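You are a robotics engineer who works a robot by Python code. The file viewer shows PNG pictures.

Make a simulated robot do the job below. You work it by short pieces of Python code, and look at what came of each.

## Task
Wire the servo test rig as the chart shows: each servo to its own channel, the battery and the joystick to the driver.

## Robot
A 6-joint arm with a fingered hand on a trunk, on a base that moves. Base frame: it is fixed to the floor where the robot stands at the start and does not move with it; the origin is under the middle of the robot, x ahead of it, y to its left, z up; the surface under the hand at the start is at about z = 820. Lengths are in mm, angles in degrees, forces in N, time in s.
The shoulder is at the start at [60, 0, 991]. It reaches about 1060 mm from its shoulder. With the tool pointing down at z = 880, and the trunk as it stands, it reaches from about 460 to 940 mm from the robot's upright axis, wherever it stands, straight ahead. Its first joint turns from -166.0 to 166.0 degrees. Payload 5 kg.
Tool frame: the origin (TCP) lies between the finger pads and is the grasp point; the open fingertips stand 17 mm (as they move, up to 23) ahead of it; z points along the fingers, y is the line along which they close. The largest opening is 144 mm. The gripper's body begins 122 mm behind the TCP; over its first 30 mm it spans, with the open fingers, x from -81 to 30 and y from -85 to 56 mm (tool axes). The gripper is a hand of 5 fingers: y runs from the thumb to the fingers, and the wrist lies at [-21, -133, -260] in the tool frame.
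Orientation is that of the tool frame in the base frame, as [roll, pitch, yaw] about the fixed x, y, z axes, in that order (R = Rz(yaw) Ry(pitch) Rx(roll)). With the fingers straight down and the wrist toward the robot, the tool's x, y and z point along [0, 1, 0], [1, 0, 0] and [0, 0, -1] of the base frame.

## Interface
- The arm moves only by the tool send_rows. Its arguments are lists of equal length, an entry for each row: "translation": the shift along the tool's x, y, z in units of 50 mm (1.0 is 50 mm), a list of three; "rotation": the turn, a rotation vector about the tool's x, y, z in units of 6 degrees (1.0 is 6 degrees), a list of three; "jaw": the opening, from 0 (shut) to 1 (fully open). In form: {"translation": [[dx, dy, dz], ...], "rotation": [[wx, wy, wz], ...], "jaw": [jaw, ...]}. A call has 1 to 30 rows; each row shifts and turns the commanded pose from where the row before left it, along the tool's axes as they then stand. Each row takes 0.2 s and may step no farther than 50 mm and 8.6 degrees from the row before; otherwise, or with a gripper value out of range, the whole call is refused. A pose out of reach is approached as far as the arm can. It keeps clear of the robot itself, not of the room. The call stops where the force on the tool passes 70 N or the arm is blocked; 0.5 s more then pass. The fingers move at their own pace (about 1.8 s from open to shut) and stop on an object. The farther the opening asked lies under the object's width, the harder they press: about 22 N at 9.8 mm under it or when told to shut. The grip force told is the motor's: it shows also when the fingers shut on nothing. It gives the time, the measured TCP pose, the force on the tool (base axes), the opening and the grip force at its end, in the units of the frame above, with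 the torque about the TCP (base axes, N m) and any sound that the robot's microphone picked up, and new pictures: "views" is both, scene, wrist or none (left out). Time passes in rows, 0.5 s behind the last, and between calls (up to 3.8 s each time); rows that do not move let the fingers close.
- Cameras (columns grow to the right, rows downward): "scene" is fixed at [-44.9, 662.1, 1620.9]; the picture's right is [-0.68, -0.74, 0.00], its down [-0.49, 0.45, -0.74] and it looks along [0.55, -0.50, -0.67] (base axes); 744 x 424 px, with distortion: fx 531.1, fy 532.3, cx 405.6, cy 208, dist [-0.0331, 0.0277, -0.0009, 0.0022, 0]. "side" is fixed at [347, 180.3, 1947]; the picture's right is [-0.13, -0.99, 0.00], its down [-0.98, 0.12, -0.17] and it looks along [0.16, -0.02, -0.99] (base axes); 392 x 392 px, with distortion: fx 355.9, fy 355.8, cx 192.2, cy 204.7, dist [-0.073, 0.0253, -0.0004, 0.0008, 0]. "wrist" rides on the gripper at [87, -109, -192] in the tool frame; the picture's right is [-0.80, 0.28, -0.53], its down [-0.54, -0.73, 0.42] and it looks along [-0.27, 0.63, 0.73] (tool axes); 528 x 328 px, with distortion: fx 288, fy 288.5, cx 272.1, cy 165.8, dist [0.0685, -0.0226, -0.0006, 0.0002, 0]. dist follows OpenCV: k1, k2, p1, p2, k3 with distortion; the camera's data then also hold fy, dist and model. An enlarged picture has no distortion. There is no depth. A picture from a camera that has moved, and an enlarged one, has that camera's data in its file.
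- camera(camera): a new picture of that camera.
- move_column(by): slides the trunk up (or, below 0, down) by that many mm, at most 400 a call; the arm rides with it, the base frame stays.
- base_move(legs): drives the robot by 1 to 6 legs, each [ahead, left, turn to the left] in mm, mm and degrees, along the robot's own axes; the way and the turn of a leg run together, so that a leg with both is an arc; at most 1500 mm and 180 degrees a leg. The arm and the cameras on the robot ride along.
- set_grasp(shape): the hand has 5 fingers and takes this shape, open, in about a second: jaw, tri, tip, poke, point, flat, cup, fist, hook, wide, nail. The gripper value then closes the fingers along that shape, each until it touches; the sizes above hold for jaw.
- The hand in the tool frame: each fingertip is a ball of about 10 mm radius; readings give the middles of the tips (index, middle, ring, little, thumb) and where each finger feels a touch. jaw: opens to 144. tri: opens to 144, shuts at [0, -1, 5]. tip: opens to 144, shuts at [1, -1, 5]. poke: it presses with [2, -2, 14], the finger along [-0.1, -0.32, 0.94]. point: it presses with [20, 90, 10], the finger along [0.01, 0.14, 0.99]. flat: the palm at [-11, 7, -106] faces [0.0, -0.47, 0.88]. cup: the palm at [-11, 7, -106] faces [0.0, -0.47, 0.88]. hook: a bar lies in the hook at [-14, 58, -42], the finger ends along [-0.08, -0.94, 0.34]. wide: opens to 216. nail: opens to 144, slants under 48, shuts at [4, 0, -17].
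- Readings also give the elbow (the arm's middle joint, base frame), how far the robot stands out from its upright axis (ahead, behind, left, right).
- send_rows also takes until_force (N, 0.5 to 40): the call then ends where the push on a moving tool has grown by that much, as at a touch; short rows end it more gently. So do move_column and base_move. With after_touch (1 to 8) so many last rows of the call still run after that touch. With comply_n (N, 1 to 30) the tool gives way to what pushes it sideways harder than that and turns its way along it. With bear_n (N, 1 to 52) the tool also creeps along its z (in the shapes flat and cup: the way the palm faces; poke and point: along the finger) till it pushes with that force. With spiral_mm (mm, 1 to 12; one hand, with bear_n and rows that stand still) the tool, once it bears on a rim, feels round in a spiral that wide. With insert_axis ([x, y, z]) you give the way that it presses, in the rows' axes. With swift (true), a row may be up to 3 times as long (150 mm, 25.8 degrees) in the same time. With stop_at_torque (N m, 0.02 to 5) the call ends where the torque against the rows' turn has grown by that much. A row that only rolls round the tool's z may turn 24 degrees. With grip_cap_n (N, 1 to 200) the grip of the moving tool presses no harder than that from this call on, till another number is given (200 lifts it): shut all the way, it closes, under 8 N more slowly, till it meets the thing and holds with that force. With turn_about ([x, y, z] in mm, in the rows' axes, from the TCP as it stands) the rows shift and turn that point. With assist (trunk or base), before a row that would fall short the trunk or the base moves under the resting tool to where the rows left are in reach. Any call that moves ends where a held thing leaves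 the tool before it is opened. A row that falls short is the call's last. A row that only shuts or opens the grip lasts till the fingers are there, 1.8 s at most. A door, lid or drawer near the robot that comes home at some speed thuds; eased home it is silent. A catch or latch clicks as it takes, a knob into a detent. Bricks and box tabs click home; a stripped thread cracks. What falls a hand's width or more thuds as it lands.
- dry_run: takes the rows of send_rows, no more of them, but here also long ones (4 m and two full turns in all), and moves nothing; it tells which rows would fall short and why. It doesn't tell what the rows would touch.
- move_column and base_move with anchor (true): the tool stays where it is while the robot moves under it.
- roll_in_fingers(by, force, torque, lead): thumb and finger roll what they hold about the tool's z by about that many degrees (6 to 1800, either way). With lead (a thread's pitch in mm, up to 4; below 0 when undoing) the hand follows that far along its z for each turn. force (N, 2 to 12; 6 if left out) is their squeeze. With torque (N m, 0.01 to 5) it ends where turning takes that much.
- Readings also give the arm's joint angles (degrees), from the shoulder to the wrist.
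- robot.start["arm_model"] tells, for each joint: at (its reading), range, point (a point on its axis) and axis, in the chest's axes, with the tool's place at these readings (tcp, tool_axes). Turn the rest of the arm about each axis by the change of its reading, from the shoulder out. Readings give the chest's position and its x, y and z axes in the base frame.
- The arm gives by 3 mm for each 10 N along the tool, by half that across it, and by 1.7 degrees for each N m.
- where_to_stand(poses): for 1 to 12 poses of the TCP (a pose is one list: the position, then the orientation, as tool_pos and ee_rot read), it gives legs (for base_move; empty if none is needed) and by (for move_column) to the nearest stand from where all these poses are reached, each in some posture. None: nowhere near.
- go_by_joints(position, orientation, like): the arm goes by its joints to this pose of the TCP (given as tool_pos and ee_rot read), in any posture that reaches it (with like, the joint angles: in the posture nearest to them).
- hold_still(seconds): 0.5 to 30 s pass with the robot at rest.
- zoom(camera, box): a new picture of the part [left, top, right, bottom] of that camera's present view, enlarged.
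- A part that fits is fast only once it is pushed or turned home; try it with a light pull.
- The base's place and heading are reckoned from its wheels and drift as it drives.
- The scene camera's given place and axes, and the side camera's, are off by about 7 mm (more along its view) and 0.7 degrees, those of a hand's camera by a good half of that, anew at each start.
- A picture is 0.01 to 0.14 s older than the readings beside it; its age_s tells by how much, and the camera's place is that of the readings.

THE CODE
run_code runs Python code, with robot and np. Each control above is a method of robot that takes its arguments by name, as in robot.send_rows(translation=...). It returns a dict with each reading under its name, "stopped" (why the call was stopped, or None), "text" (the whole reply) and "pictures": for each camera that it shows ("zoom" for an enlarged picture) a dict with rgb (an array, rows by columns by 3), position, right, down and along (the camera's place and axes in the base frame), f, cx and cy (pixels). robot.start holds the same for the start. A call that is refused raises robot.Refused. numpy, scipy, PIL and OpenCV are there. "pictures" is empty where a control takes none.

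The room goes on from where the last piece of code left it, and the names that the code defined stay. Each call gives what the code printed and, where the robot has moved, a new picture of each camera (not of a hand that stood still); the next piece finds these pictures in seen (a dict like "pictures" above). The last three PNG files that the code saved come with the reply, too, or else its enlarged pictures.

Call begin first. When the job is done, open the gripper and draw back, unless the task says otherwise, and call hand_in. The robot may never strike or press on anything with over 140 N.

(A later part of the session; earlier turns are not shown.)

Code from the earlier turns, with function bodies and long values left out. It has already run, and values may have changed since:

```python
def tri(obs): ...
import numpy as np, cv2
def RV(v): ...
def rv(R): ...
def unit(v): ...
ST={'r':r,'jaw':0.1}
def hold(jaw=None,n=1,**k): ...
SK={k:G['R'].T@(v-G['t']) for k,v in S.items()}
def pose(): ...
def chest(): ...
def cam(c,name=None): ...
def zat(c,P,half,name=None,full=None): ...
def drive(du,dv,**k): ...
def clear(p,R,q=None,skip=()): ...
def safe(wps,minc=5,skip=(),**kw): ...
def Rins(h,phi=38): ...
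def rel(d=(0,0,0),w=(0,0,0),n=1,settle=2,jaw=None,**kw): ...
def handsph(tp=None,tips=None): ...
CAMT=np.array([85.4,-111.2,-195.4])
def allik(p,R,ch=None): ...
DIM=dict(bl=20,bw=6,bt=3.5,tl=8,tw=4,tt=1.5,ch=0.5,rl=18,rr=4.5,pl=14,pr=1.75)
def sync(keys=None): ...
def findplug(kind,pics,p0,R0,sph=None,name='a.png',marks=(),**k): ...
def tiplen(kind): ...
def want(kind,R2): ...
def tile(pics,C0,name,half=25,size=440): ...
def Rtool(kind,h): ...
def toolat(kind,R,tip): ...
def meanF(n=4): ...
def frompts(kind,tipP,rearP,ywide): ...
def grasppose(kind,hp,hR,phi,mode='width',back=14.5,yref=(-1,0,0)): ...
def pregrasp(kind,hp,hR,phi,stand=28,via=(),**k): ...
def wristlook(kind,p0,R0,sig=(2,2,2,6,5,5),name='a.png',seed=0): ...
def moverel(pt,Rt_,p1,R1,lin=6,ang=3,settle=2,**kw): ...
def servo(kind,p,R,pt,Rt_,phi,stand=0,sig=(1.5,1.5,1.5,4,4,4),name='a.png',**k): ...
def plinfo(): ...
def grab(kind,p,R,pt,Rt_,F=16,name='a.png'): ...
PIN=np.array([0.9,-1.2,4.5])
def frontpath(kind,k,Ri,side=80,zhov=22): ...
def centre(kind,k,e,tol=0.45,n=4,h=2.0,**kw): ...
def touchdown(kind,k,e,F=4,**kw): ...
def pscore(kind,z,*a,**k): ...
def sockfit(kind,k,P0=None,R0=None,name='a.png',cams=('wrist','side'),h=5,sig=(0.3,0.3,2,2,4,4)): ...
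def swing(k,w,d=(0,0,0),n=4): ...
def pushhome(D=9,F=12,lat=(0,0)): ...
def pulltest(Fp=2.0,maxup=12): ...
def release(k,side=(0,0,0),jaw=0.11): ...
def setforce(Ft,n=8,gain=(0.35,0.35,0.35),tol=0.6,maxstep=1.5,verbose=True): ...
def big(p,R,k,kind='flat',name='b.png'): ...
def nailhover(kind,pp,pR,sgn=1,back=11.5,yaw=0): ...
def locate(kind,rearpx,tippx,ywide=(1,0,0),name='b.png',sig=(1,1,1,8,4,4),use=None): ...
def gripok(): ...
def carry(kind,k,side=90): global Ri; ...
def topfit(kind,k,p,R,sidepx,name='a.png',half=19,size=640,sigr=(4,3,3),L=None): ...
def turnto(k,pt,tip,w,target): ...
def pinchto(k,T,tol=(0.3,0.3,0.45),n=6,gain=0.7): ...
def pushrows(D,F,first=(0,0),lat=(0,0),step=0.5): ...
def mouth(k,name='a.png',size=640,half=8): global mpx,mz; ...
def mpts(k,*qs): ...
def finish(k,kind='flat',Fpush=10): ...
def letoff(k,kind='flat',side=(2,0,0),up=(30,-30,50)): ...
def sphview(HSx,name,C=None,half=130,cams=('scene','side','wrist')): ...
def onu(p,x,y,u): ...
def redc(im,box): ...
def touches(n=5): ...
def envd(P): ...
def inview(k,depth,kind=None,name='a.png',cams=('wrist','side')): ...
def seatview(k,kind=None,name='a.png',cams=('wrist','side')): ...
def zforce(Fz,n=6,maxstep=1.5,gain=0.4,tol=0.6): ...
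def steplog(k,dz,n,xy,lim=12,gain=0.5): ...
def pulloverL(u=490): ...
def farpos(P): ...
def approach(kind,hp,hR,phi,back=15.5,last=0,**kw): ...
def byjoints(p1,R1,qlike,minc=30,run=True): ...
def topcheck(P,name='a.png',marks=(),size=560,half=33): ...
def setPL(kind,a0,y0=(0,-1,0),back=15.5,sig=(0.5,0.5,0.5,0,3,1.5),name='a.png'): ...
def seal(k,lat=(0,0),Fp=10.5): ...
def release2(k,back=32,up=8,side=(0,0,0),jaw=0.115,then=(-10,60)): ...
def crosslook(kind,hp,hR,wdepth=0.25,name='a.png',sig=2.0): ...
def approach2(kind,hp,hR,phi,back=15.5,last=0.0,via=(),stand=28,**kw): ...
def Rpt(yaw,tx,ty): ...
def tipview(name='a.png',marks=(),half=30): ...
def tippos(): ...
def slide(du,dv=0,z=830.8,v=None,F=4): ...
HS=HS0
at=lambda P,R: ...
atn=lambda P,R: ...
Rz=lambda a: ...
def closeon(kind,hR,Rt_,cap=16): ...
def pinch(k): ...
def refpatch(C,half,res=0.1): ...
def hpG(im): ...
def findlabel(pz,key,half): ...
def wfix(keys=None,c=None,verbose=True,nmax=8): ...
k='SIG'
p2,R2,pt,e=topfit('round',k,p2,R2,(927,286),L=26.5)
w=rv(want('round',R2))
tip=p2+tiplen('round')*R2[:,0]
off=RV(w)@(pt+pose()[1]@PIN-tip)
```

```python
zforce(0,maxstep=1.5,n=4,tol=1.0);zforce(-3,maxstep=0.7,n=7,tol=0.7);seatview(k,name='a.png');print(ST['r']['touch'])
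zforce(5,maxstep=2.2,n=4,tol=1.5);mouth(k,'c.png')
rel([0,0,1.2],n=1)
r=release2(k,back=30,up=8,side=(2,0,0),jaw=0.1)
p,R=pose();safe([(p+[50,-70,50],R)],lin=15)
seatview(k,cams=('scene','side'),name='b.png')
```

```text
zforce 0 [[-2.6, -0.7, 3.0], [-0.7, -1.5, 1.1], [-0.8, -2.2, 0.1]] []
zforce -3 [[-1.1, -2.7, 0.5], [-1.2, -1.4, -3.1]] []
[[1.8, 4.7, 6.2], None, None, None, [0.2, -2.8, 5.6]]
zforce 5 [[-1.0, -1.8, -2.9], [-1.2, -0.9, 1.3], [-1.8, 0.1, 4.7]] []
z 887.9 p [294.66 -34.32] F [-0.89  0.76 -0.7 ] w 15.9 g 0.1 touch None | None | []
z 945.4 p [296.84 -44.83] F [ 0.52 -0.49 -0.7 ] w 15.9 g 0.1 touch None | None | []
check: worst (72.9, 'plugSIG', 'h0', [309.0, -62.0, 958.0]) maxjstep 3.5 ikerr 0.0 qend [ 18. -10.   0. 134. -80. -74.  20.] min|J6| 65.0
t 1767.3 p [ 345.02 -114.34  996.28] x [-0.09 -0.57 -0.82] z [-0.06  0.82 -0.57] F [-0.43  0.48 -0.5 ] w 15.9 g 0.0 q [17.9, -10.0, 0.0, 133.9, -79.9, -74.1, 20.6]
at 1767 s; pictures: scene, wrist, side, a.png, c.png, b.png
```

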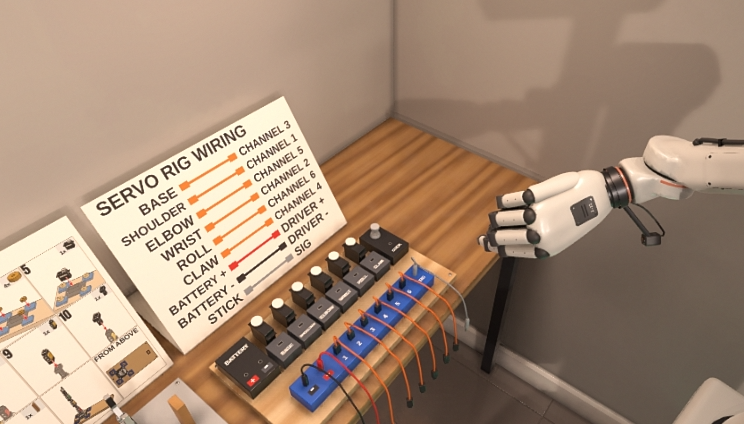

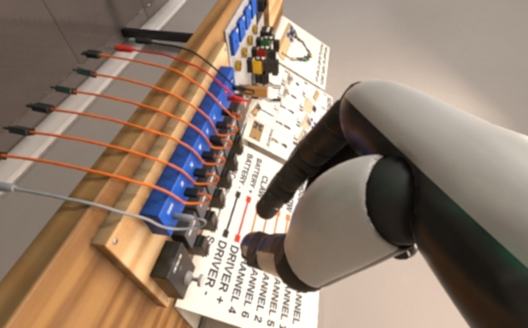

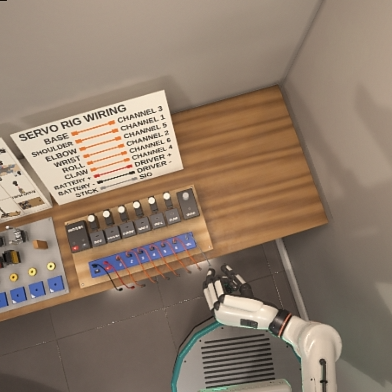

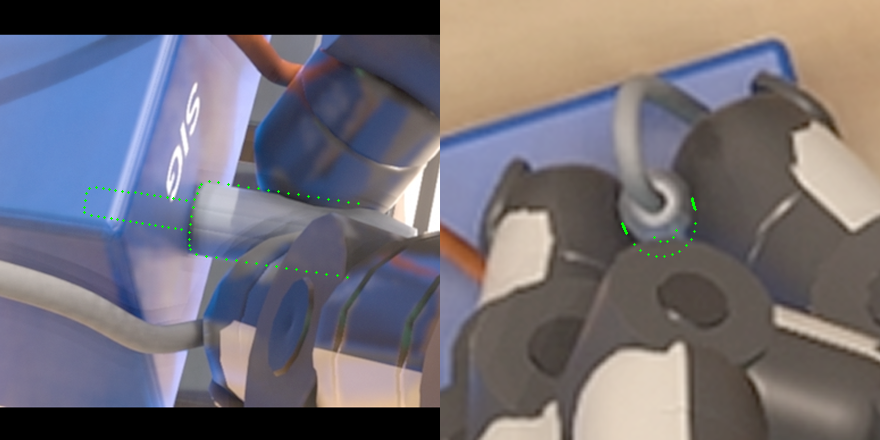

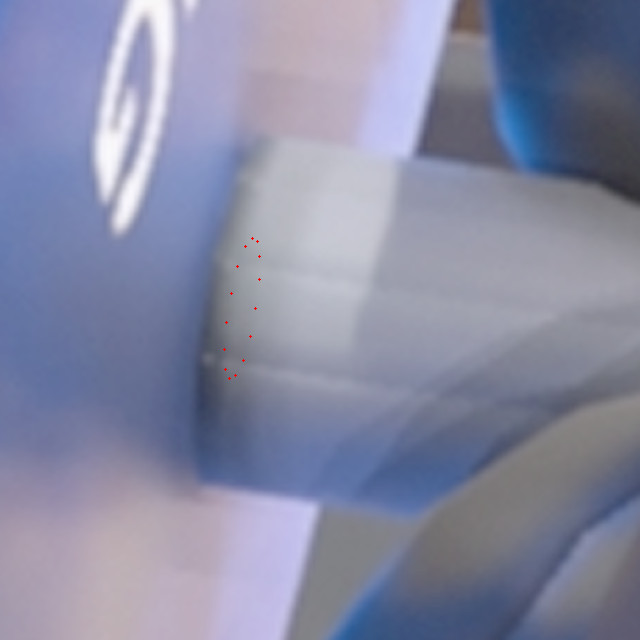

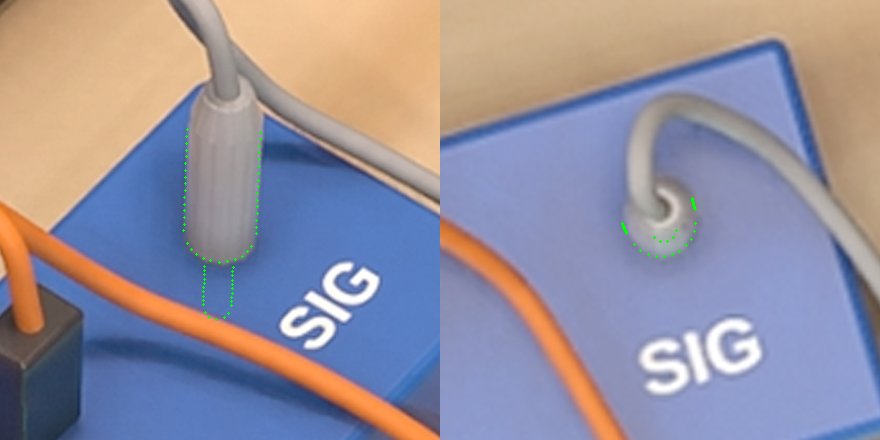

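```python
print(np.array(ST['r']['fingertips']));print(HS.round(0).tolist())
sc_=cam('side')['position'];print('side',sc_,'scene',cam('scene')['position'])
for kk_ in ('B+','B-','BASE','SHOULDER','WRIST','CLAW','STICK'):
    for phi in (35,40,45,50):
        R=Rins([0,1,0],phi);P=SK[kk_]+[0,0,15.5];p=P-R@PIN
        c=[x for x in clear(p,R) if x[1]!='blocks'][:3];cp=p+R@CAMT
        top=SK[kk_]+[0,0,22];S=handsph((p,R));d=unit(sc_-top);e=S[0]-top;t=e@d;dist=np.linalg.norm(e-t[:,None]*d,axis=1)-S[1];i=np.argmin(dist[6:])+6
        print(kk_,phi,c,'cam',cp.round(),'ray z at v=0',round(862.4+(cp[2]-862.4)*87/(87-cp[1])),'topray',i,round(dist[i],1))
```

```text
[[  2.   16.9   5. ]
 [-12.9  -4.9 -66.7]
 [-34.5  -9.5 -77.6]
 [-51.  -12.4 -88.2]
 [ -0.5 -17.7   3.7]]
[[1.0, 16.0, 6.0, 10.0], [2.0, 23.0, -4.0, 10.0], [4.0, 31.0, -13.0, 12.0], [6.0, 36.0, -30.0, 11.0], [8.0, 42.0, -47.0, 13.0], [10.0, 44.0, -70.0, 13.0], [11.0, 45.0, -92.0, 13.0], [12.0, 46.0, -113.0, 13.0], [-1.0, -19.0, 4.0, 11.0], [0.0, -26.0, -9.0, 11.0], [2.0, -33.0, -22.0, 13.0], [3.0, -40.0, -45.0, 13.0], [5.0, -48.0, -70.0, 16.0], [10.0, -41.0, -108.0, 24.0], [10.0, -42.0, -138.0, 17.0], [-15.0, 44.0, -45.0, 12.0], [-14.0, 25.0, -44.0, 11.0], [-13.0, 6.0, -44.0, 11.0], [-12.0, -5.0, -67.0, 9.0], [-14.0, 44.0, -80.0, 12.0], [-12.0, 44.0, -113.0, 13.0], [-38.0, 40.0, -52.0, 12.0], [-37.0, 20.0, -53.0, 11.0], [-36.0, 0.0, -55.0, 11.0], [-38.0, 40.0, -85.0, 12.0], [-38.0, 40.0, -113.0, 13.0], [-62.0, 25.0, -66.0, 11.0], [-54.0, -2.0, -66.0, 11.0], [-62.0, 28.0, -90.0, 11.0], [-62.0, 28.0, -112.0, 14.0], [-55.0, 0.0, -130.0, 24.0], [-20.0, 0.0, -135.0, 26.0], [5.0, 0.0, -135.0, 24.0], [-45.0, -40.0, -150.0, 30.0], [-5.0, -40.0, -150.0, 30.0], [-21.0, -80.0, -185.0, 42.0], [-21.0, -105.0, -222.0, 48.0], [-21.0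, -133.0, -260.0, 60.0], [93.0, -120.0, -205.0, 24.0], [55.0, -105.0, -200.0, 16.0]]
side [ 292.43  -77.72 1948.84] scene [-251.51 -381.01 1633.84]
B+ 35 [(9.0, 'kit', 'h4'), (15.2, 'plugD-', 'h12'), (27.6, 'plugD+', 'h12')] cam [  62. -125.  923.] ray z at v=0 887 topray 8 6.1
B+ 40 [(11.3, 'kit', 'h4'), (21.7, 'plugD-', 'h12'), (31.4, 'board', 'h0')] cam [  62. -120.  942.] ray z at v=0 896 topray 8 6.1
B+ 45 [(13.8, 'kit', 'h4'), (28.2, 'plugD-', 'h12'), (31.3, 'board', 'h0')] cam [  62. -114.  960.] ray z at v=0 904 topray 8 6.1
B+ 50 [(16.0, 'kit', 'h3'), (31.3, 'board', 'h0'), (34.7, 'plugD-', 'h12')] cam [  62. -106.  977.] ray z at v=0 914 topray 8 6.1
B- 35 [(15.2, 'plugD+', 'h12'), (19.6, 'servos', 'h8'), (22.0, 'plugD-', 'h13')] cam [  92. -125.  923.] ray z at v=0 887 topray 8 6.1
B- 40 [(19.4, 'servos', 'h8'), (21.7, 'plugD+', 'h12'), (28.5, 'plugD-', 'h12')] cam [  92. -120.  942.] ray z at v=0 896 topray 8 6.1
B- 45 [(19.3, 'servos', 'h8'), (28.2, 'plugD+', 'h12'), (31.3, 'board', 'h0')] cam [  92. -114.  960.] ray z at v=0 904 topray 8 6.1
B- 50 [(19.2, 'servos', 'h8'), (31.3, 'board', 'h0'), (34.6, 'plugD+', 'h12')] cam [  92. -106.  977.] ray z at v=0 914 topray 8 6.1
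BASE 35 [(16.0, 'servos', 'h8'), (16.8, 'plugD-', 'h5'), (23.5, 'plug1', 'h12')] cam [ 136. -125.  923.] ray z at v=0 887 topray 8 6.1
BASE 40 [(15.8, 'servos', 'h8'), (22.6, 'plugD-', 'h5'), (30.0, 'plug1', 'h12')] cam [ 136. -120.  942.] ray z at v=0 896 topray 8 6.1
BASE 45 [(15.7, 'servos', 'h8'), (28.7, 'plugD-', 'h5'), (31.3, 'board', 'h0')] cam [ 136. -114.  960.] ray z at v=0 904 topray 8 6.1
BASE 50 [(15.5, 'servos', 'h8'), (31.3, 'board', 'h0'), (34.9, 'plugD-', 'h5')] cam [ 136. -106.  977.] ray z at v=0 914 topray 23 5.4
SHOULDER 35 [(13.2, 'plugD+', 'h5'), (16.0, 'servos', 'h8'), (22.5, 'plugD-', 'h5')] cam [ 184. -125.  923.] ray z at v=0 887 topray 8 6.0
SHOULDER 40 [(15.8, 'servos', 'h8'), (19.7, 'plugD+', 'h5'), (27.6, 'plugD-', 'h5')] cam [ 184. -120.  942.] ray z at v=0 896 topray 27 5.8
SHOULDER 45 [(15.7, 'servos', 'h8'), (26.3, 'plugD+', 'h5'), (31.3, 'board', 'h0')] cam [ 184. -114.  960.] ray z at v=0 904 topray 23 4.2
SHOULDER 50 [(15.5, 'servos', 'h8'), (31.3, 'board', 'h0'), (32.8, 'plugD+', 'h5')] cam [ 184. -106.  977.] ray z at v=0 914 topray 23 2.8
WRIST 35 [(16.0, 'servos', 'h8'), (22.9, 'plug2', 'h5'), (23.5, 'plug5', 'h12')] cam [ 280. -125.  923.] ray z at v=0 887 topray 27 5.2
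WRIST 40 [(15.8, 'servos', 'h8'), (29.3, 'plug2', 'h5'), (30.0, 'plug5', 'h12')] cam [ 280. -120.  942.] ray z at v=0 896 topray 27 -0.5
WRIST 45 [(15.7, 'servos', 'h8'), (31.3, 'board', 'h0'), (35.6, 'plug2', 'h5')] cam [ 280. -114.  960.] ray z at v=0 904 topray 27 -2.3
WRIST 50 [(15.5, 'servos', 'h8'), (31.3, 'board', 'h0'), (42.0, 'plug2', 'h5')] cam [ 280. -106.  977.] ray z at v=0 914 topray 23 -2.6
CLAW 35 [(16.3, 'servos', 'h8'), (20.7, 'plugSIG', 'h13'), (21.5, 'plug5', 'h5')] cam [ 377. -125.  923.] ray z at v=0 887 topray 27 2.9
CLAW 40 [(16.2, 'servos', 'h8'), (26.6, 'plugSIG', 'h12'), (28.1, 'plug5', 'h5')] cam [ 377. -120.  942.] ray z at v=0 896 topray 27 -4.8
CLAW 45 [(16.0, 'servos', 'h8'), (29.4, 'knob', 'h8'), (31.3, 'board', 'h0')] cam [ 377. -114.  960.] ray z at v=0 904 topray 27 -8.9
CLAW 50 [(15.9, 'servos', 'h8'), (29.3, 'knob', 'h8'), (31.3, 'board', 'h0')] cam [ 377. -106.  977.] ray z at v=0 914 topray 23 -8.3
STICK 35 [(13.9, 'plugSIG', 'h5'), (19.0, 'knob', 'h8'), (27.4, 'servos', 'h0')] cam [ 433. -125.  923.] ray z at v=0 887 topray 27 3.2
STICK 40 [(18.8, 'knob', 'h8'), (20.3, 'plugSIG', 'h5'), (27.4, 'servos', 'h0')] cam [ 433. -120.  942.] ray z at v=0 896 topray 27 -4.1
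STICK 45 [(18.7, 'knob', 'h8'), (26.7, 'plugSIG', 'h5'), (27.5, 'servos', 'h0')] cam [ 433. -114.  960.] ray z at v=0 904 topray 27 -7.4
STICK 50 [(18.5, 'knob', 'h8'), (27.5, 'servos', 'h0'), (31.3, 'board', 'h0')] cam [ 433. -106.  977.] ray z at v=0 914 topray 23 -10.4
at 1767 s; pictures: none, as the robot has not moved
```

```python
z=zat('side',np.array([170,-70,780.]),200,'a.png')
cp0,cR0=chest()
for bu,bv in((330,-676),(130,-676),(130,-760),(30,-760),(230,-760)):
    ch=(np.array([bu,bv,cp0[2]]),cR0);print('base',bu,bv)
    for nm,P,R in (('red hang',[65,-110,715],Rins([0,1,0],50)),('black hang',[20,-110,715],Rins([0,1,0],50)),('3 hang',[200,-110,705],Rins([0,1,0],55)),('front high',[60,-110,1000],Rins([0,1,0],40)),
                   ('B+',SK['B+']+[0,0,16],RV([0,0,20])@Rins([0,1,0],40)),('B-',SK['B-']+[0,0,16],RV([0,0,35])@Rins([0,1,0],40)),('BASE',SK['BASE']+[0,0,16],Rins([0,1,0],40))):
        q=allik(np.array(P,float),R,ch);print('   ',nm,q[-1] if q else None)
```

```text
base 330 -676
    red hang [-31.  26.   0. 132. -32. -39. -25.]
    black hang [-37.  27.   0. 128. -26. -36. -28.]
    3 hang [-10.  25.   0. 133. -61. -45.  -9.]
    front high [-34. -11.   0. 129. -98. -20.  35.]
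    B+ [-28.  37.   0.  86. -88. -45.  24.]
    B- [-22.  42.   0.  77. -92. -67.  29.]
    BASE [-29.  28.   0. 100. -73. -25.   8.]
base 130 -676
    red hang [ -0.  24.   0. 135. -63. -51. -15.]
    black hang [ -7.  23.   0. 136. -56. -49. -17.]
    3 hang [ 18.  29.   0. 125. -88. -58.   1.]
    front high [  0. -15.   0. 133. -93. -54.  31.]
    B+ [ -9.  32.   0.  94. -88. -62.  20.]
    B- [ -4.  40.   0.  80. -91. -84.  27.]
    BASE [ -7.  24.   0. 106. -80. -45.  12.]
base 130 -760
    red hang [ -2.  31.   0. 121. -69. -49.  -5.]
    black hang [ -8.  31.   0. 121. -64. -46.  -8.]
    3 hang [ 13.  36.   0. 111. -90. -58.  11.]
    front high [ -2.  -2.   0. 120. -93. -52.  30.]
    B+ [ -9.  45.   0.  72. -93. -66.  31.]
    B- [ -5.  56.   0.  53. -92. -90.  40.]
    BASE [ -8.  36.   0.  87. -88. -45.  23.]
base 30 -760
    red hang [ 10.  33.   0. 116. -80. -56.  -0.]
    black hang [  5.  32.   0. 119. -76. -53.  -3.]
    3 hang [ 23.  41.   0. 101. -97. -66.  16.]
    front high [ 11.   2.   0. 116. -92. -66.  30.]
    B+ [ -1.  46.   0.  70. -92. -75.  32.]
    B- [   3.   59.    0.   46.  -89. -101.   43.]
    BASE [  2.  37.   0.  85. -90. -55.  25.]
base 230 -760
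    red hang [-15.  31.   0. 121. -58. -42. -10.]
    black hang [-20.  32.   0. 120. -53. -39. -12.]
    3 hang [  2.  33.   0. 116. -81. -50.   6.]
    front high [-16.  -2.   0. 120. -94. -38.  31.]
    B+ [-18.  46.   0.  70. -94. -57.  33.]
    B- [-13.  55.   0.  54. -93. -82.  40.]
    BASE [-17.  36.   0.  86. -88. -36.  23.]
at 1767 s; pictures: a.png
```

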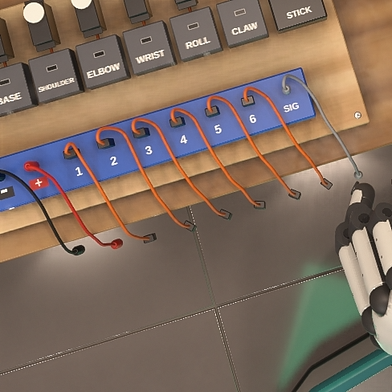

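```python
drive(-200,-40);print(sync(),sync(),chest()[0])
DIM['rr']=5.0
hold(0.15,n=2,grip_cap_n=200)
R1=Rins([0,1,0],45)
r=safe([(np.array([90,-200,900.]),R1),(np.array([75,-185,770.]),R1)],lin=20)
C=np.array([60,-100,740.]);pics=[zat(c,C,60) for c in('side','wrist')];pxf=tile(pics,C,'a.png',half=60,size=640)
```

```text
drive None [-311.7, 230.3, 0.3] [ 133.85 -715.75  987.88]
wfix ['L4', 'L3', 'L2', 'L1', 'LD+', 'LD-', 'LWRIST', 'LELBOW', 'LSHOULDER'] of 11 [-1.21 -0.71  1.08  0.06 -0.01 -0.08]
true [ 148.69 -153.61  997.61] minus reading [-2.18  0.51  1.63] [-0.03 -0.16 -0.09]
wfix ['L4', 'L3', 'L2', 'L1', 'LD+', 'LD-', 'LWRIST', 'LELBOW', 'LSHOULDER'] of 11 [ 1.14 -1.07 -0.5   0.06 -0.02 -0.02]
true [ 148.65 -153.59  997.63] minus reading [-0.04  0.02  0.02] [-0.04 -0.17 -0.03]
9 9 [ 130.8  -715.2   989.53]
check: worst (93.0, 'table', 'h8', [78.0, -188.0, 792.0]) maxjstep 5.8 ikerr 0.0 qend [  3.  11.   0. 145. -63. -54. -16.] min|J6| 54.0
t 1773.2 p [  76.03 -185.02  769.43] x [-0.   -0.7  -0.71] z [ 0.    0.71 -0.7 ] F [ 0.95 -0.97  1.  ] w 21.3 g 0.0 q [3.3, 11.8, 0.0, 144.7, -62.9, -54.8, -16.5]
at 1773 s; pictures: scene, wrist, side, a.png
```

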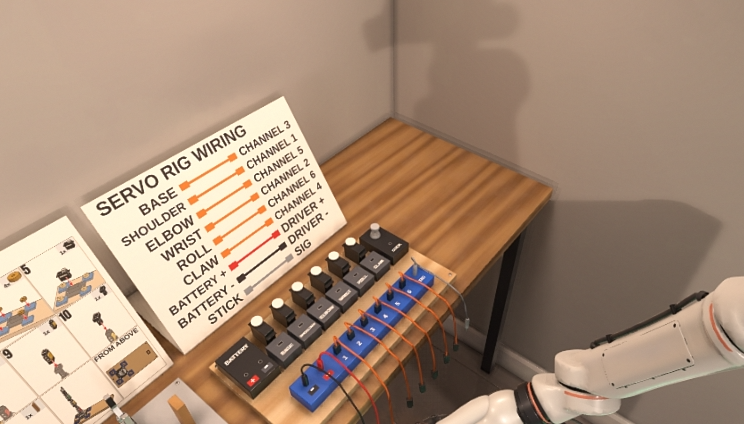

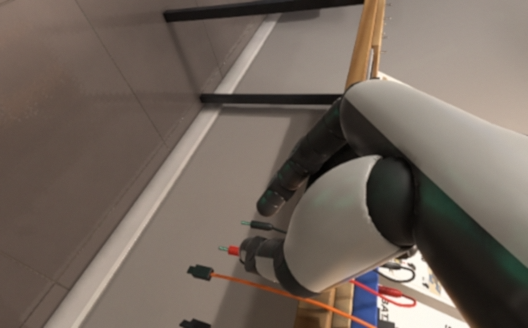

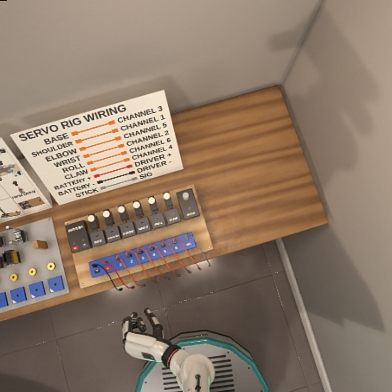

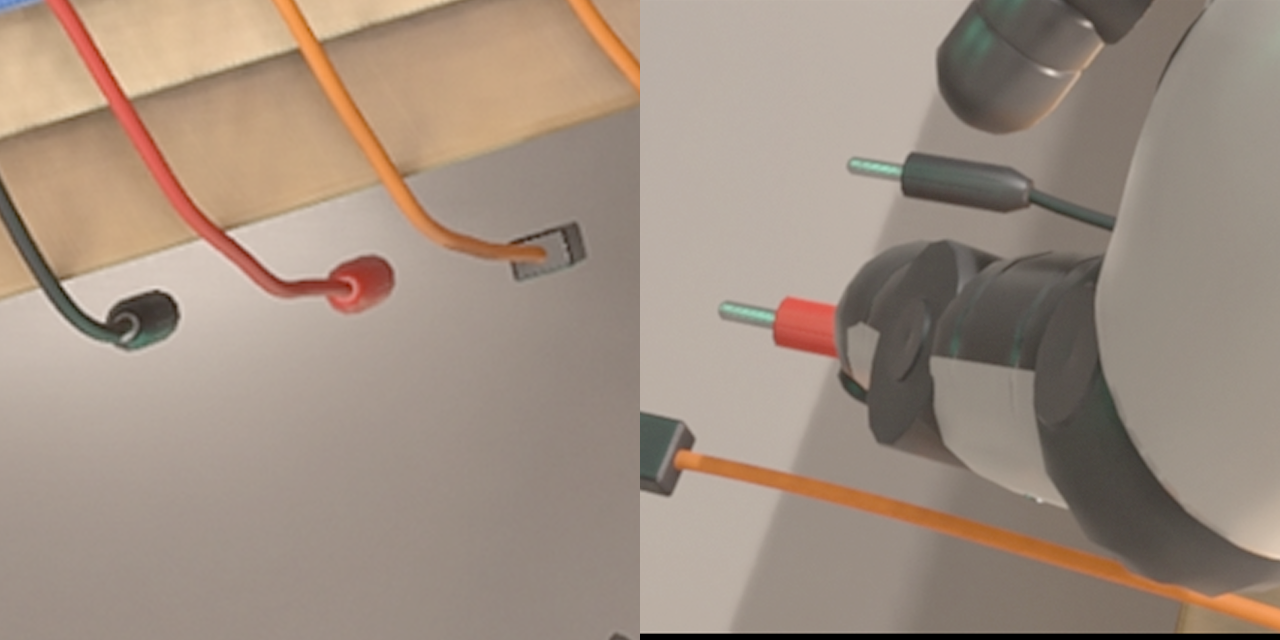

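```python
def locate2(kind,rearside,tipwrist,a=(0,0,-1),ywide=(1,0,0),name='b.png',sig=(1,1,1,6,5,5)):
    L=(27.8 if kind=='flat' else 40.5);a=unit(a)
    z1,u1,v1=pxf(*rearside);z2,u2,v2=pxf(*tipwrist)
    rear,err=tri([(z1,u1,v1),(dict(z2,position=z2['position']-L*a),u2,v2)]);print('rear',rear,err)
    hp,hR=frompts(kind,rear+L*a,rear,ywide)
    return findplug(kind,pics,hp,hR,handsph(),sig=sig,wfloat=np.array([2.5,2.5,2.5]),pol=False,name=name)
hp,hR=locate2('round',(345,290),(721,308))
for phi,yaw in((40,0),(40,20),(42,15)):
    pg,Rg_=grasppose('round',hp,hR,phi,back=15.5,yref=RV([0,0,yaw])@np.array([-1,0,0.]));print(phi,yaw,pg,allik(pg,Rg_)[-1],allik(pg-53*Rg_[:,2],Rg_)[-1:])
```

```text
rear [ 64.51 -96.07 730.52] [0.37, 0.37]
plug [ 64.32 -95.97 703.72] d [-0.19  0.1  -0.3 ] hand off [-0.47 -0.23  0.06] score 0.55 axis [ 0.03  0.01 -1.  ] wide [ 1.   -0.    0.03]
40 0 [ 62.61 -98.94 722.75] [ -2.  28.   0. 133. -49. -56. -29.] [array([ -1.,  19.,   0., 140., -51., -55., -28.])]
40 20 [ 63.67 -99.18 722.78] [  4.  33.   0. 121. -77. -66. -16.] [array([  8.,  25.,   0., 128., -80., -68., -14.])]
42 15 [ 63.36 -99.04 722.87] [  3.  31.   0. 123. -74. -62. -16.] [array([  5.,  23.,   0., 130., -77., -63., -13.])]
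at 1773 s; pictures: b.png
```

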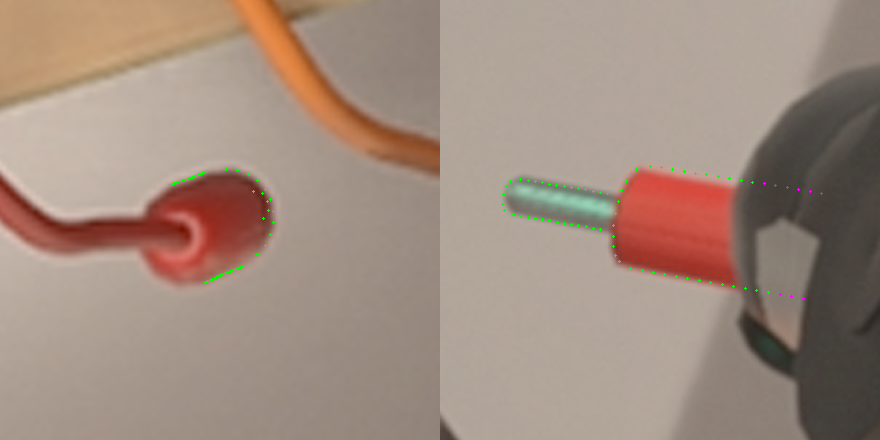

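```python
pt,Rt_=approach2('round',hp,hR,40,last=0.9)
```

```text
grasp clearance [(19.1, 'table', 'h26'), (47.7, 'board', 'h26')]
check: worst (41.6, 'table', 'h26', [62.0, -120.0, 741.0]) maxjstep 6.0 ikerr 0.0 qend [ -1.  23.   0. 137. -50. -56. -29.] min|J6| 55.0
t 1775.0 p [  61.34 -119.52  740.13] x [ 0.02 -0.64 -0.77] z [ 0.01  0.77 -0.64] F [ 0.43 -0.48 -0.7 ] w 21.3 g 0.1 q [-1.4, 23.5, 0.0, 136.4, -50.6, -55.7, -28.3] 
plug [ 63.75 -93.01 702.51] d [-0.57  2.97 -1.22] hand off [0. 0. 0.] score 0.52 axis [ 0. -0. -1.] wide [ 1. -0.  0.]
   to go [ 1.12 -2.53 15.08]
plug [ 63.19 -92.28 702.55] d [-1.13  3.69 -1.17] hand off [0. 0. 0.] score 0.52 axis [ 0. -0. -1.] wide [ 1. -0.  0.]
   to go [ 0.24  0.95 11.75]
plug [ 62.7  -93.13 702.9 ] d [-1.62  2.84 -0.82] hand off [0. 0. 0.] score 0.53 axis [ 0. -0. -1.] wide [ 1. -0.  0.]
   to go [ 0.07 -1.35  1.67]
plug [ 63.87 -93.89 703.02] d [-0.45  2.08 -0.71] hand off [0. 0. 0.] score 0.52 axis [ 0. -0. -1.] wide [ 1. -0.  0.]
== residual [-0.29  1.09 -0.33] [-0.16  0.01 -0.33]
target in tool (reading) [1.04 1.61 4.03]
at 1778 s; pictures: scene, wrist, side, c.png, a.png
```

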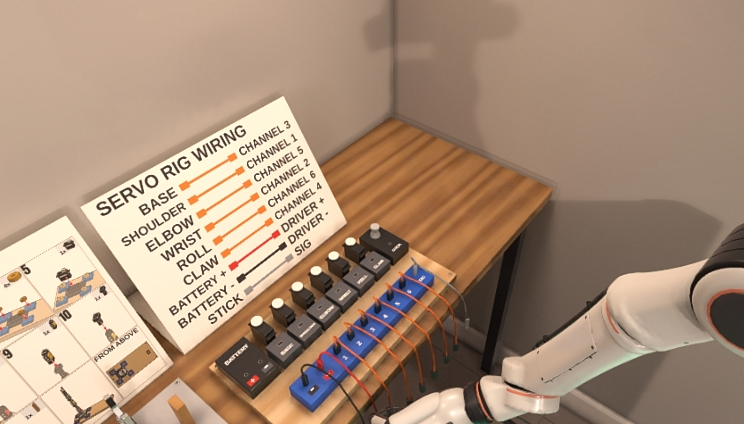

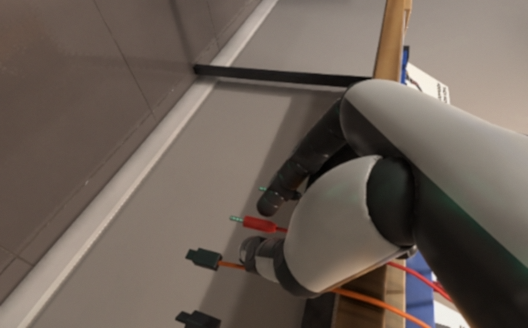

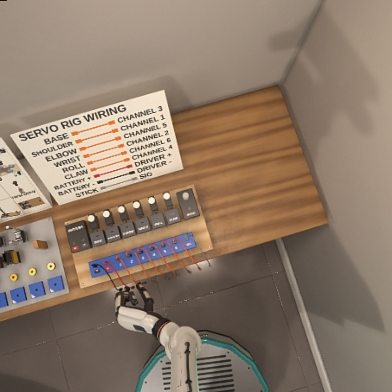

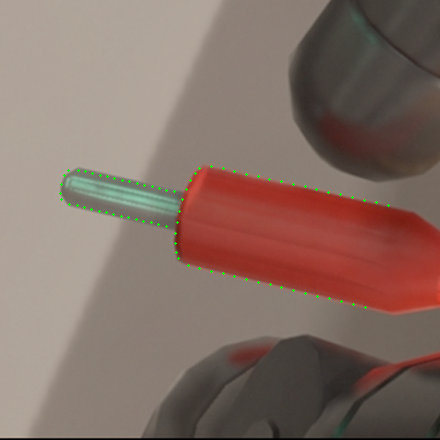

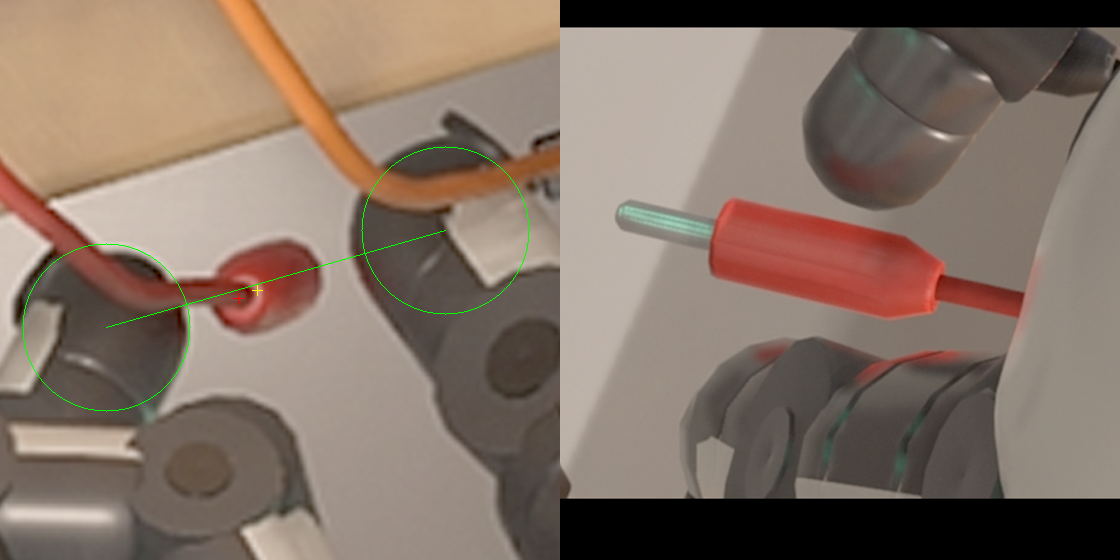

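```python
rel([-0.5,-1.7,0],n=1);topcheck(hp-15.5*hR[:,0],marks=[hp-26.5*hR[:,0]])
```

```text
target in tool (reading) [0.22 0.48 5.07]
at 1779 s; pictures: scene, wrist, side, a.png
```

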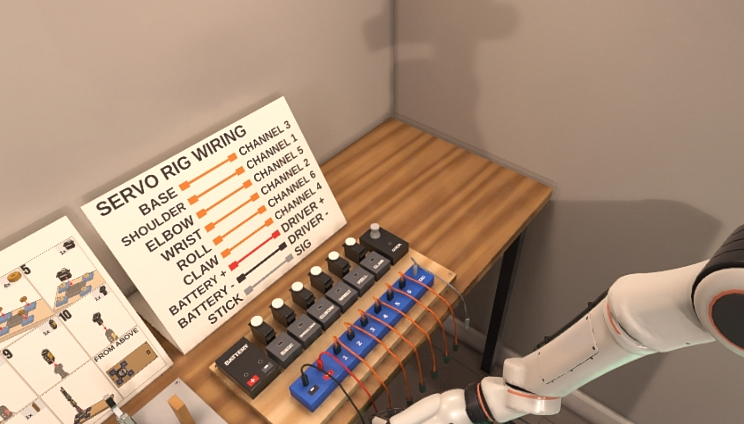

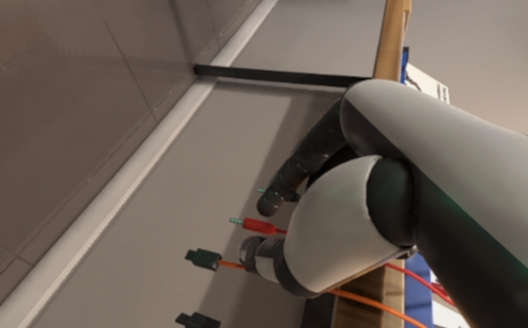

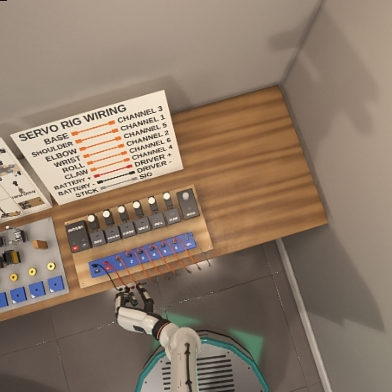

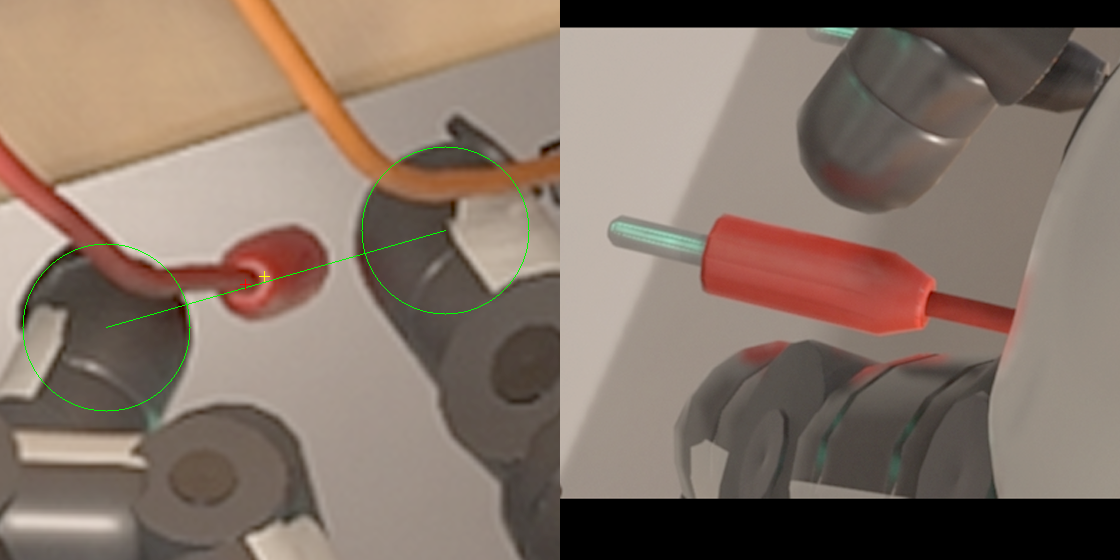

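```python
closeon('round',hR,Rt_,cap=12)
```

```text
z 722.5 p [ 64.39 -99.85] F [-0.28  0.15 -0.5 ] w 0.8 g 5.2 touch [[-0.5, 3.6, 8.0], None, None, None, [-1.2, -5.2, 7.4]] | None | ['mean force: [-0.01, -0.11, 0.09]']
z 722.5 p [ 64.39 -99.85] F [ 0.99  0.44 -0.1 ] w 0.1 g 12.1 touch [[-0.3, 4.6, 7.5], None, None, None, [0.2, -4.6, 7.1]] | None | ['mean force: [-0.03, 0.09, -0.05]']
touch idx [0.08 4.84 7.84] thumb [ 0.06 -4.8   6.98] centres [ 1.9 12.2  6.4] [  0.4 -12.7   4.4] mid [0.07 0.02 7.41]
plug [ 66.7  -96.76 702.36] d [ 0.95 -0.36  0.28] hand off [0. 0. 0.] score 0.35 axis [ 0.1  -0.11 -0.99] wide [ 0.99 -0.    0.1 ]
in tool [13.05 -1.99 13.58] axis [ 0.83 -0.08  0.55] phi 33.6 wide [-0.06 -1.   -0.05] pinch in plug [-15.17   0.38   0.83]
at 1783 s; pictures: scene, wrist, side, a.png
```

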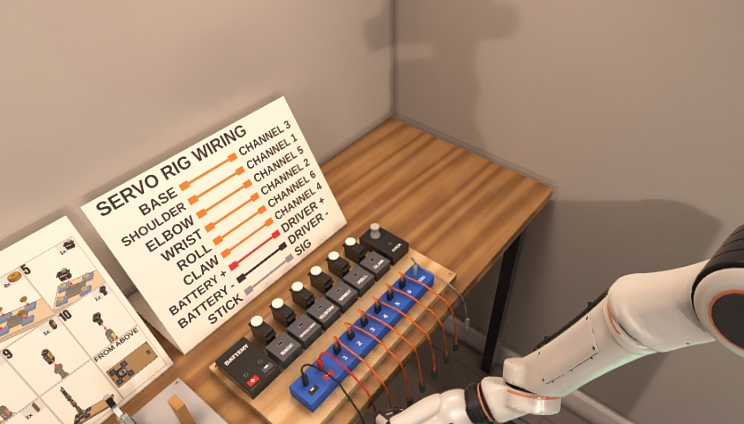

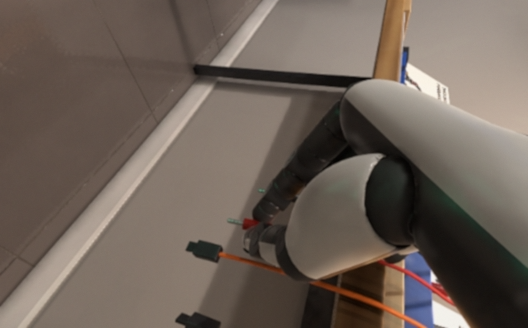

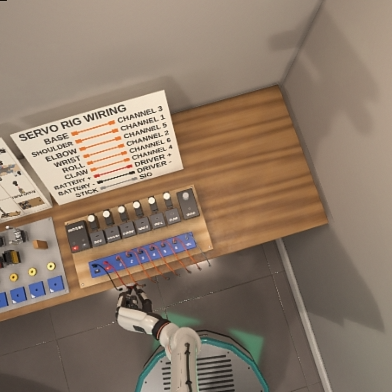

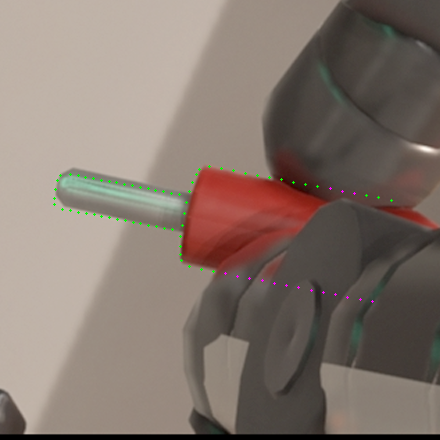

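```python
hold(0.15,n=3);hold(n=4);rel([0,1.2,0],n=1);hold(n=3)
topcheck(hp-15.5*hR[:,0],marks=[hp-26.5*hR[:,0]],name='b.png')
pt,Rt_=crosslook('round',hp,hR,name='c.png');print(Rt_.T@(hp-15.5*hR[:,0]-pt))
```

```text
target in tool (reading) [-0.48  0.14  5.47]
plug [ 62.65 -94.65 702.57] d [-1.67  1.32 -1.15] hand off [0. 0. 0.] score 0.51 axis [ 0. -0. -1.] wide [ 1. -0.  0.]
[0.52 1.03 4.22]
at 1788 s; pictures: scene, wrist, side, b.png, c.png
```

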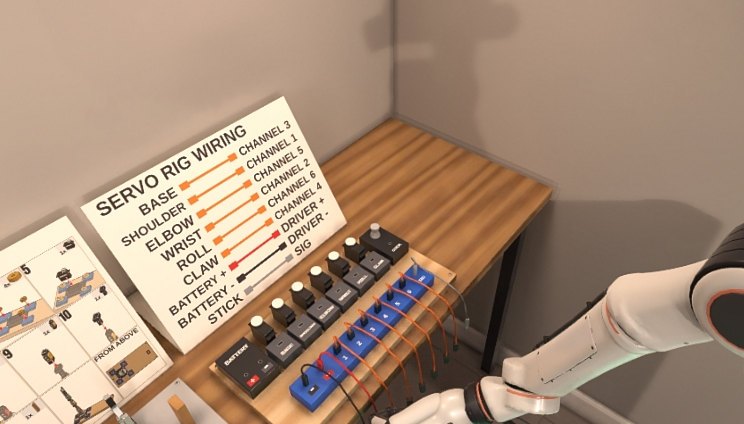

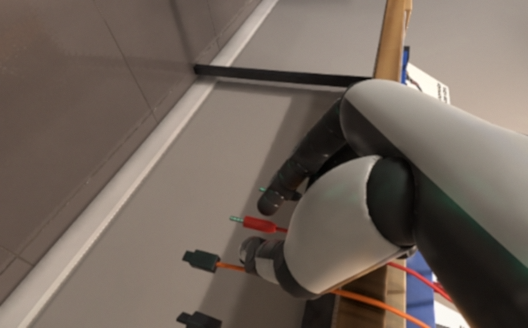

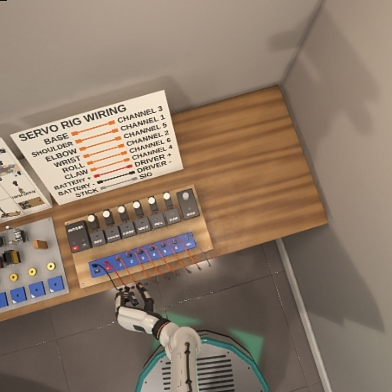

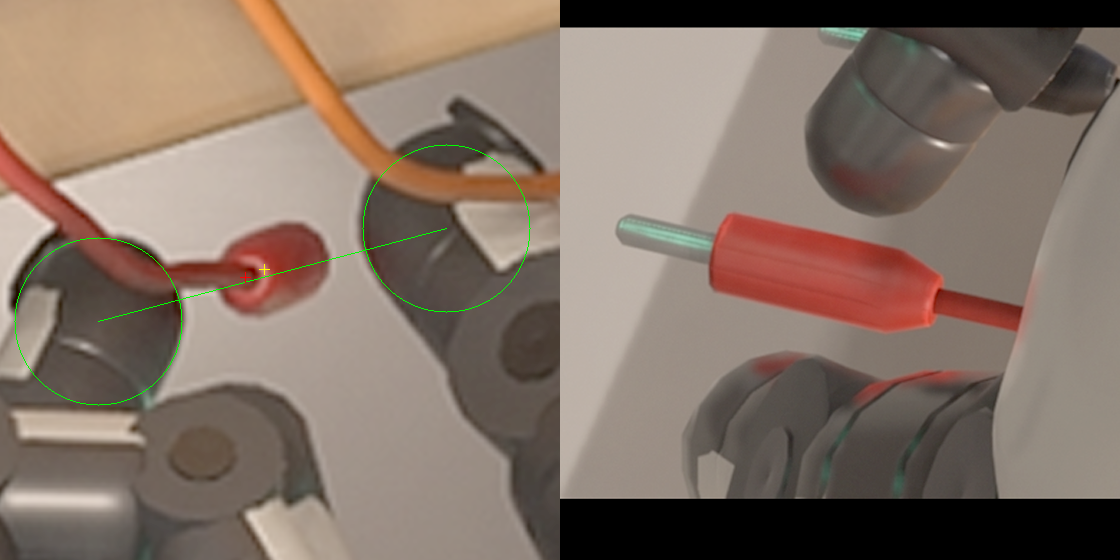

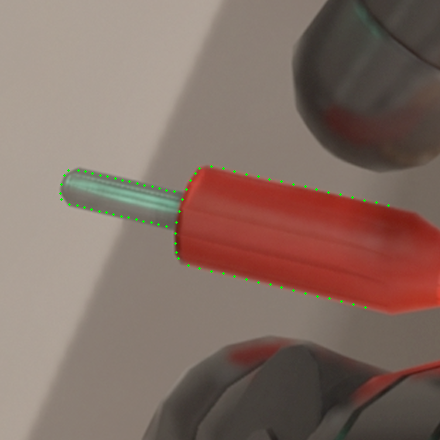

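```python
closeon('round',hR,Rt_,cap=12)
```

```text
z 722.3 p [  63.96 -100.59] F [-0.02 -0.1  -0.1 ] w 7.3 g 4.9 touch [[1.2, 2.8, 5.3], None, None, None, [0.8, -6.6, 3.3]] | None | ['mean force: [-0.07, 0.06, -0.01]']
z 722.3 p [  63.96 -100.59] F [-0.72  1.14  0.8 ] w 4.0 g 12.5 touch [[1.0, 3.6, 5.9], None, None, None, [-0.5, -6.4, 3.2]] | None | ['mean force: [-0.02, 0.22, 0.01]']
touch idx [0.82 2.92 6.3 ] thumb [-0.06 -5.76  3.96] centres [ 2.3 12.1  5.9] [ -0.4 -15.4   3.4] mid [ 0.38 -1.42  5.13]
plug [ 66.61 -94.18 702.51] d [1.28 0.86 0.36] hand off [0. 0. 0.] score 0.45 axis [ 0.1   0.01 -1.  ] wide [ 1.   -0.01  0.1 ]
in tool [12.2  -2.31 14.5 ] axis [ 0.76 -0.07  0.64] phi 40.1 wide [-0.06 -1.   -0.05] pinch in plug [-15.12  -0.01   0.37]
at 1793 s; pictures: scene, wrist, side, a.png
```

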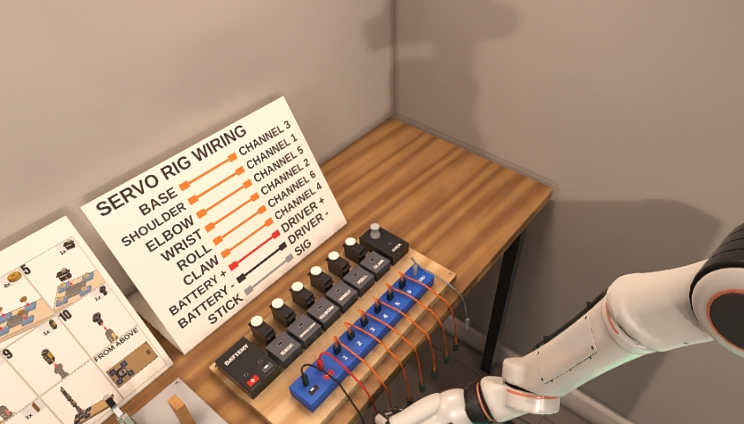

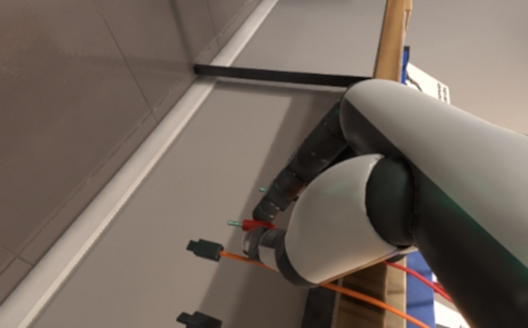

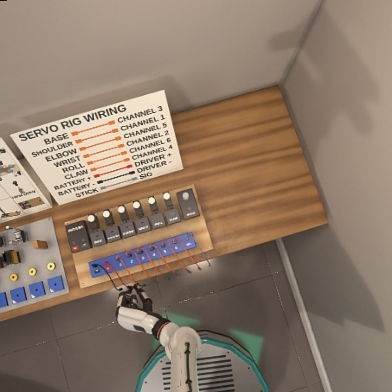

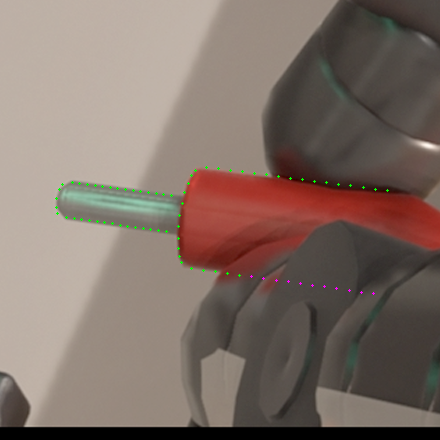

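```python
p,R=pose()
r=safe([(p+[0,-22,25],R),(p+[-2,-35,110],R),(np.array([55,-125,960.]),R)],lin=10);print(gripok());touches(2)
zat('scene',[40,-30,880],170,'a.png');zat('side',[40,-30,880],130,'b.png')
```

```text
check: worst (32.2, 'table', 'h26', [64.0, -112.0, 735.0]) maxjstep 5.4 ikerr 0.0 qend [ -2.  -9.   0. 133. -87. -49.  20.] min|J6| 49.0
t 1798.2 p [  55.33 -122.04  958.73] x [ 0.01 -0.64 -0.77] z [ 0.02  0.77 -0.64] F [ 0.15  0.28 -0.2 ] w 3.4 g 12.3 q [-2.3, -8.1, 0.0, 132.7, -87.7, -49.3, 19.7] 
True
touch idx [1.8 3.2 5.6] thumb [-0.1  -6.9   3.95] centres [ 2.25 11.05  6.2 ] [  0.35 -15.7    3.55] mid [ 0.85 -1.85  4.78]
at 1799 s; pictures: scene, wrist, side, a.png, b.png
```

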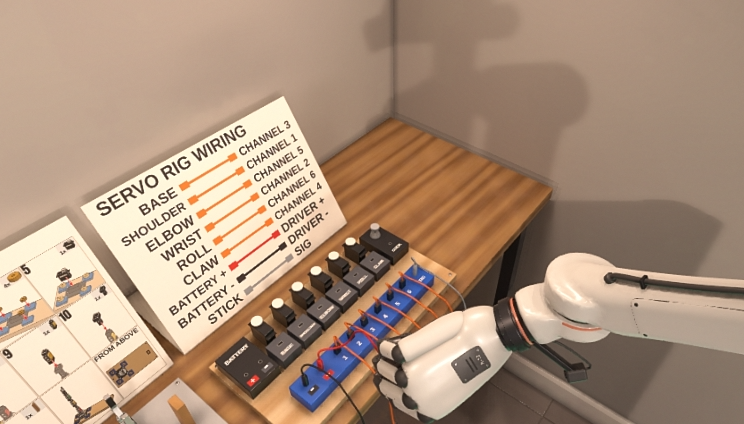

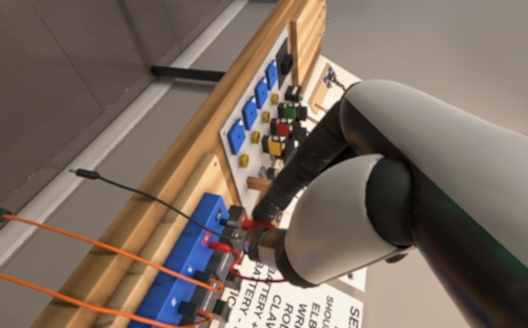

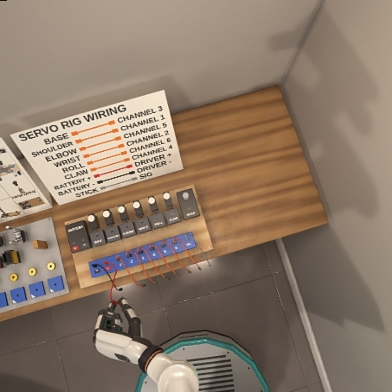

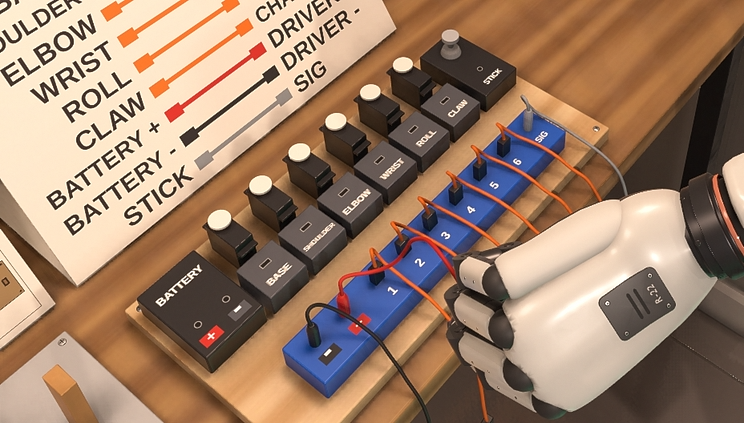

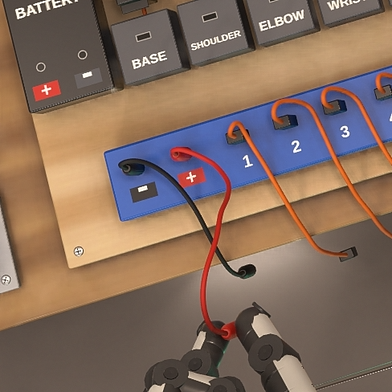

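```python
k='B+'
Ri=Rtool('round',RV([0,0,15])@np.array([0,1,0.]));hov=toolat('round',Ri,SK[k]+[0,0,22]);print(hov)
r=safe([(np.array([-15,-85,965.]),R),(np.array([-55,-10,965.]),Ri),(np.array([-52,60,955.]),Ri)],lin=8,ang=3);print(gripok(),meanF(2))
zat('scene',[0,20,900],130,'a.png');zat('side',[0,20,900],110,'b.png')
```

```text
[-48.24  83.85 917.21]
check: worst (64.0, 'plugD-', 'h8', [-45.0, -29.0, 965.0]) maxjstep 5.9 ikerr 0.0 qend [-10.  27.   0.  91. -88. -62.  31.] min|J6| 39.0
t 1806.6 p [-51.32  57.87 957.03] x [ 0.12 -0.63 -0.76] z [-0.24  0.73 -0.64] F [-1.1  -0.52  0.5 ] w 4.4 g 11.7 q [-10.0, 26.2, 0.0, 91.7, -89.0, -62.0, 31.7] 
True [-0.5  -0.36  0.29]
at 1807 s; pictures: scene, wrist, side, a.png, b.png
```

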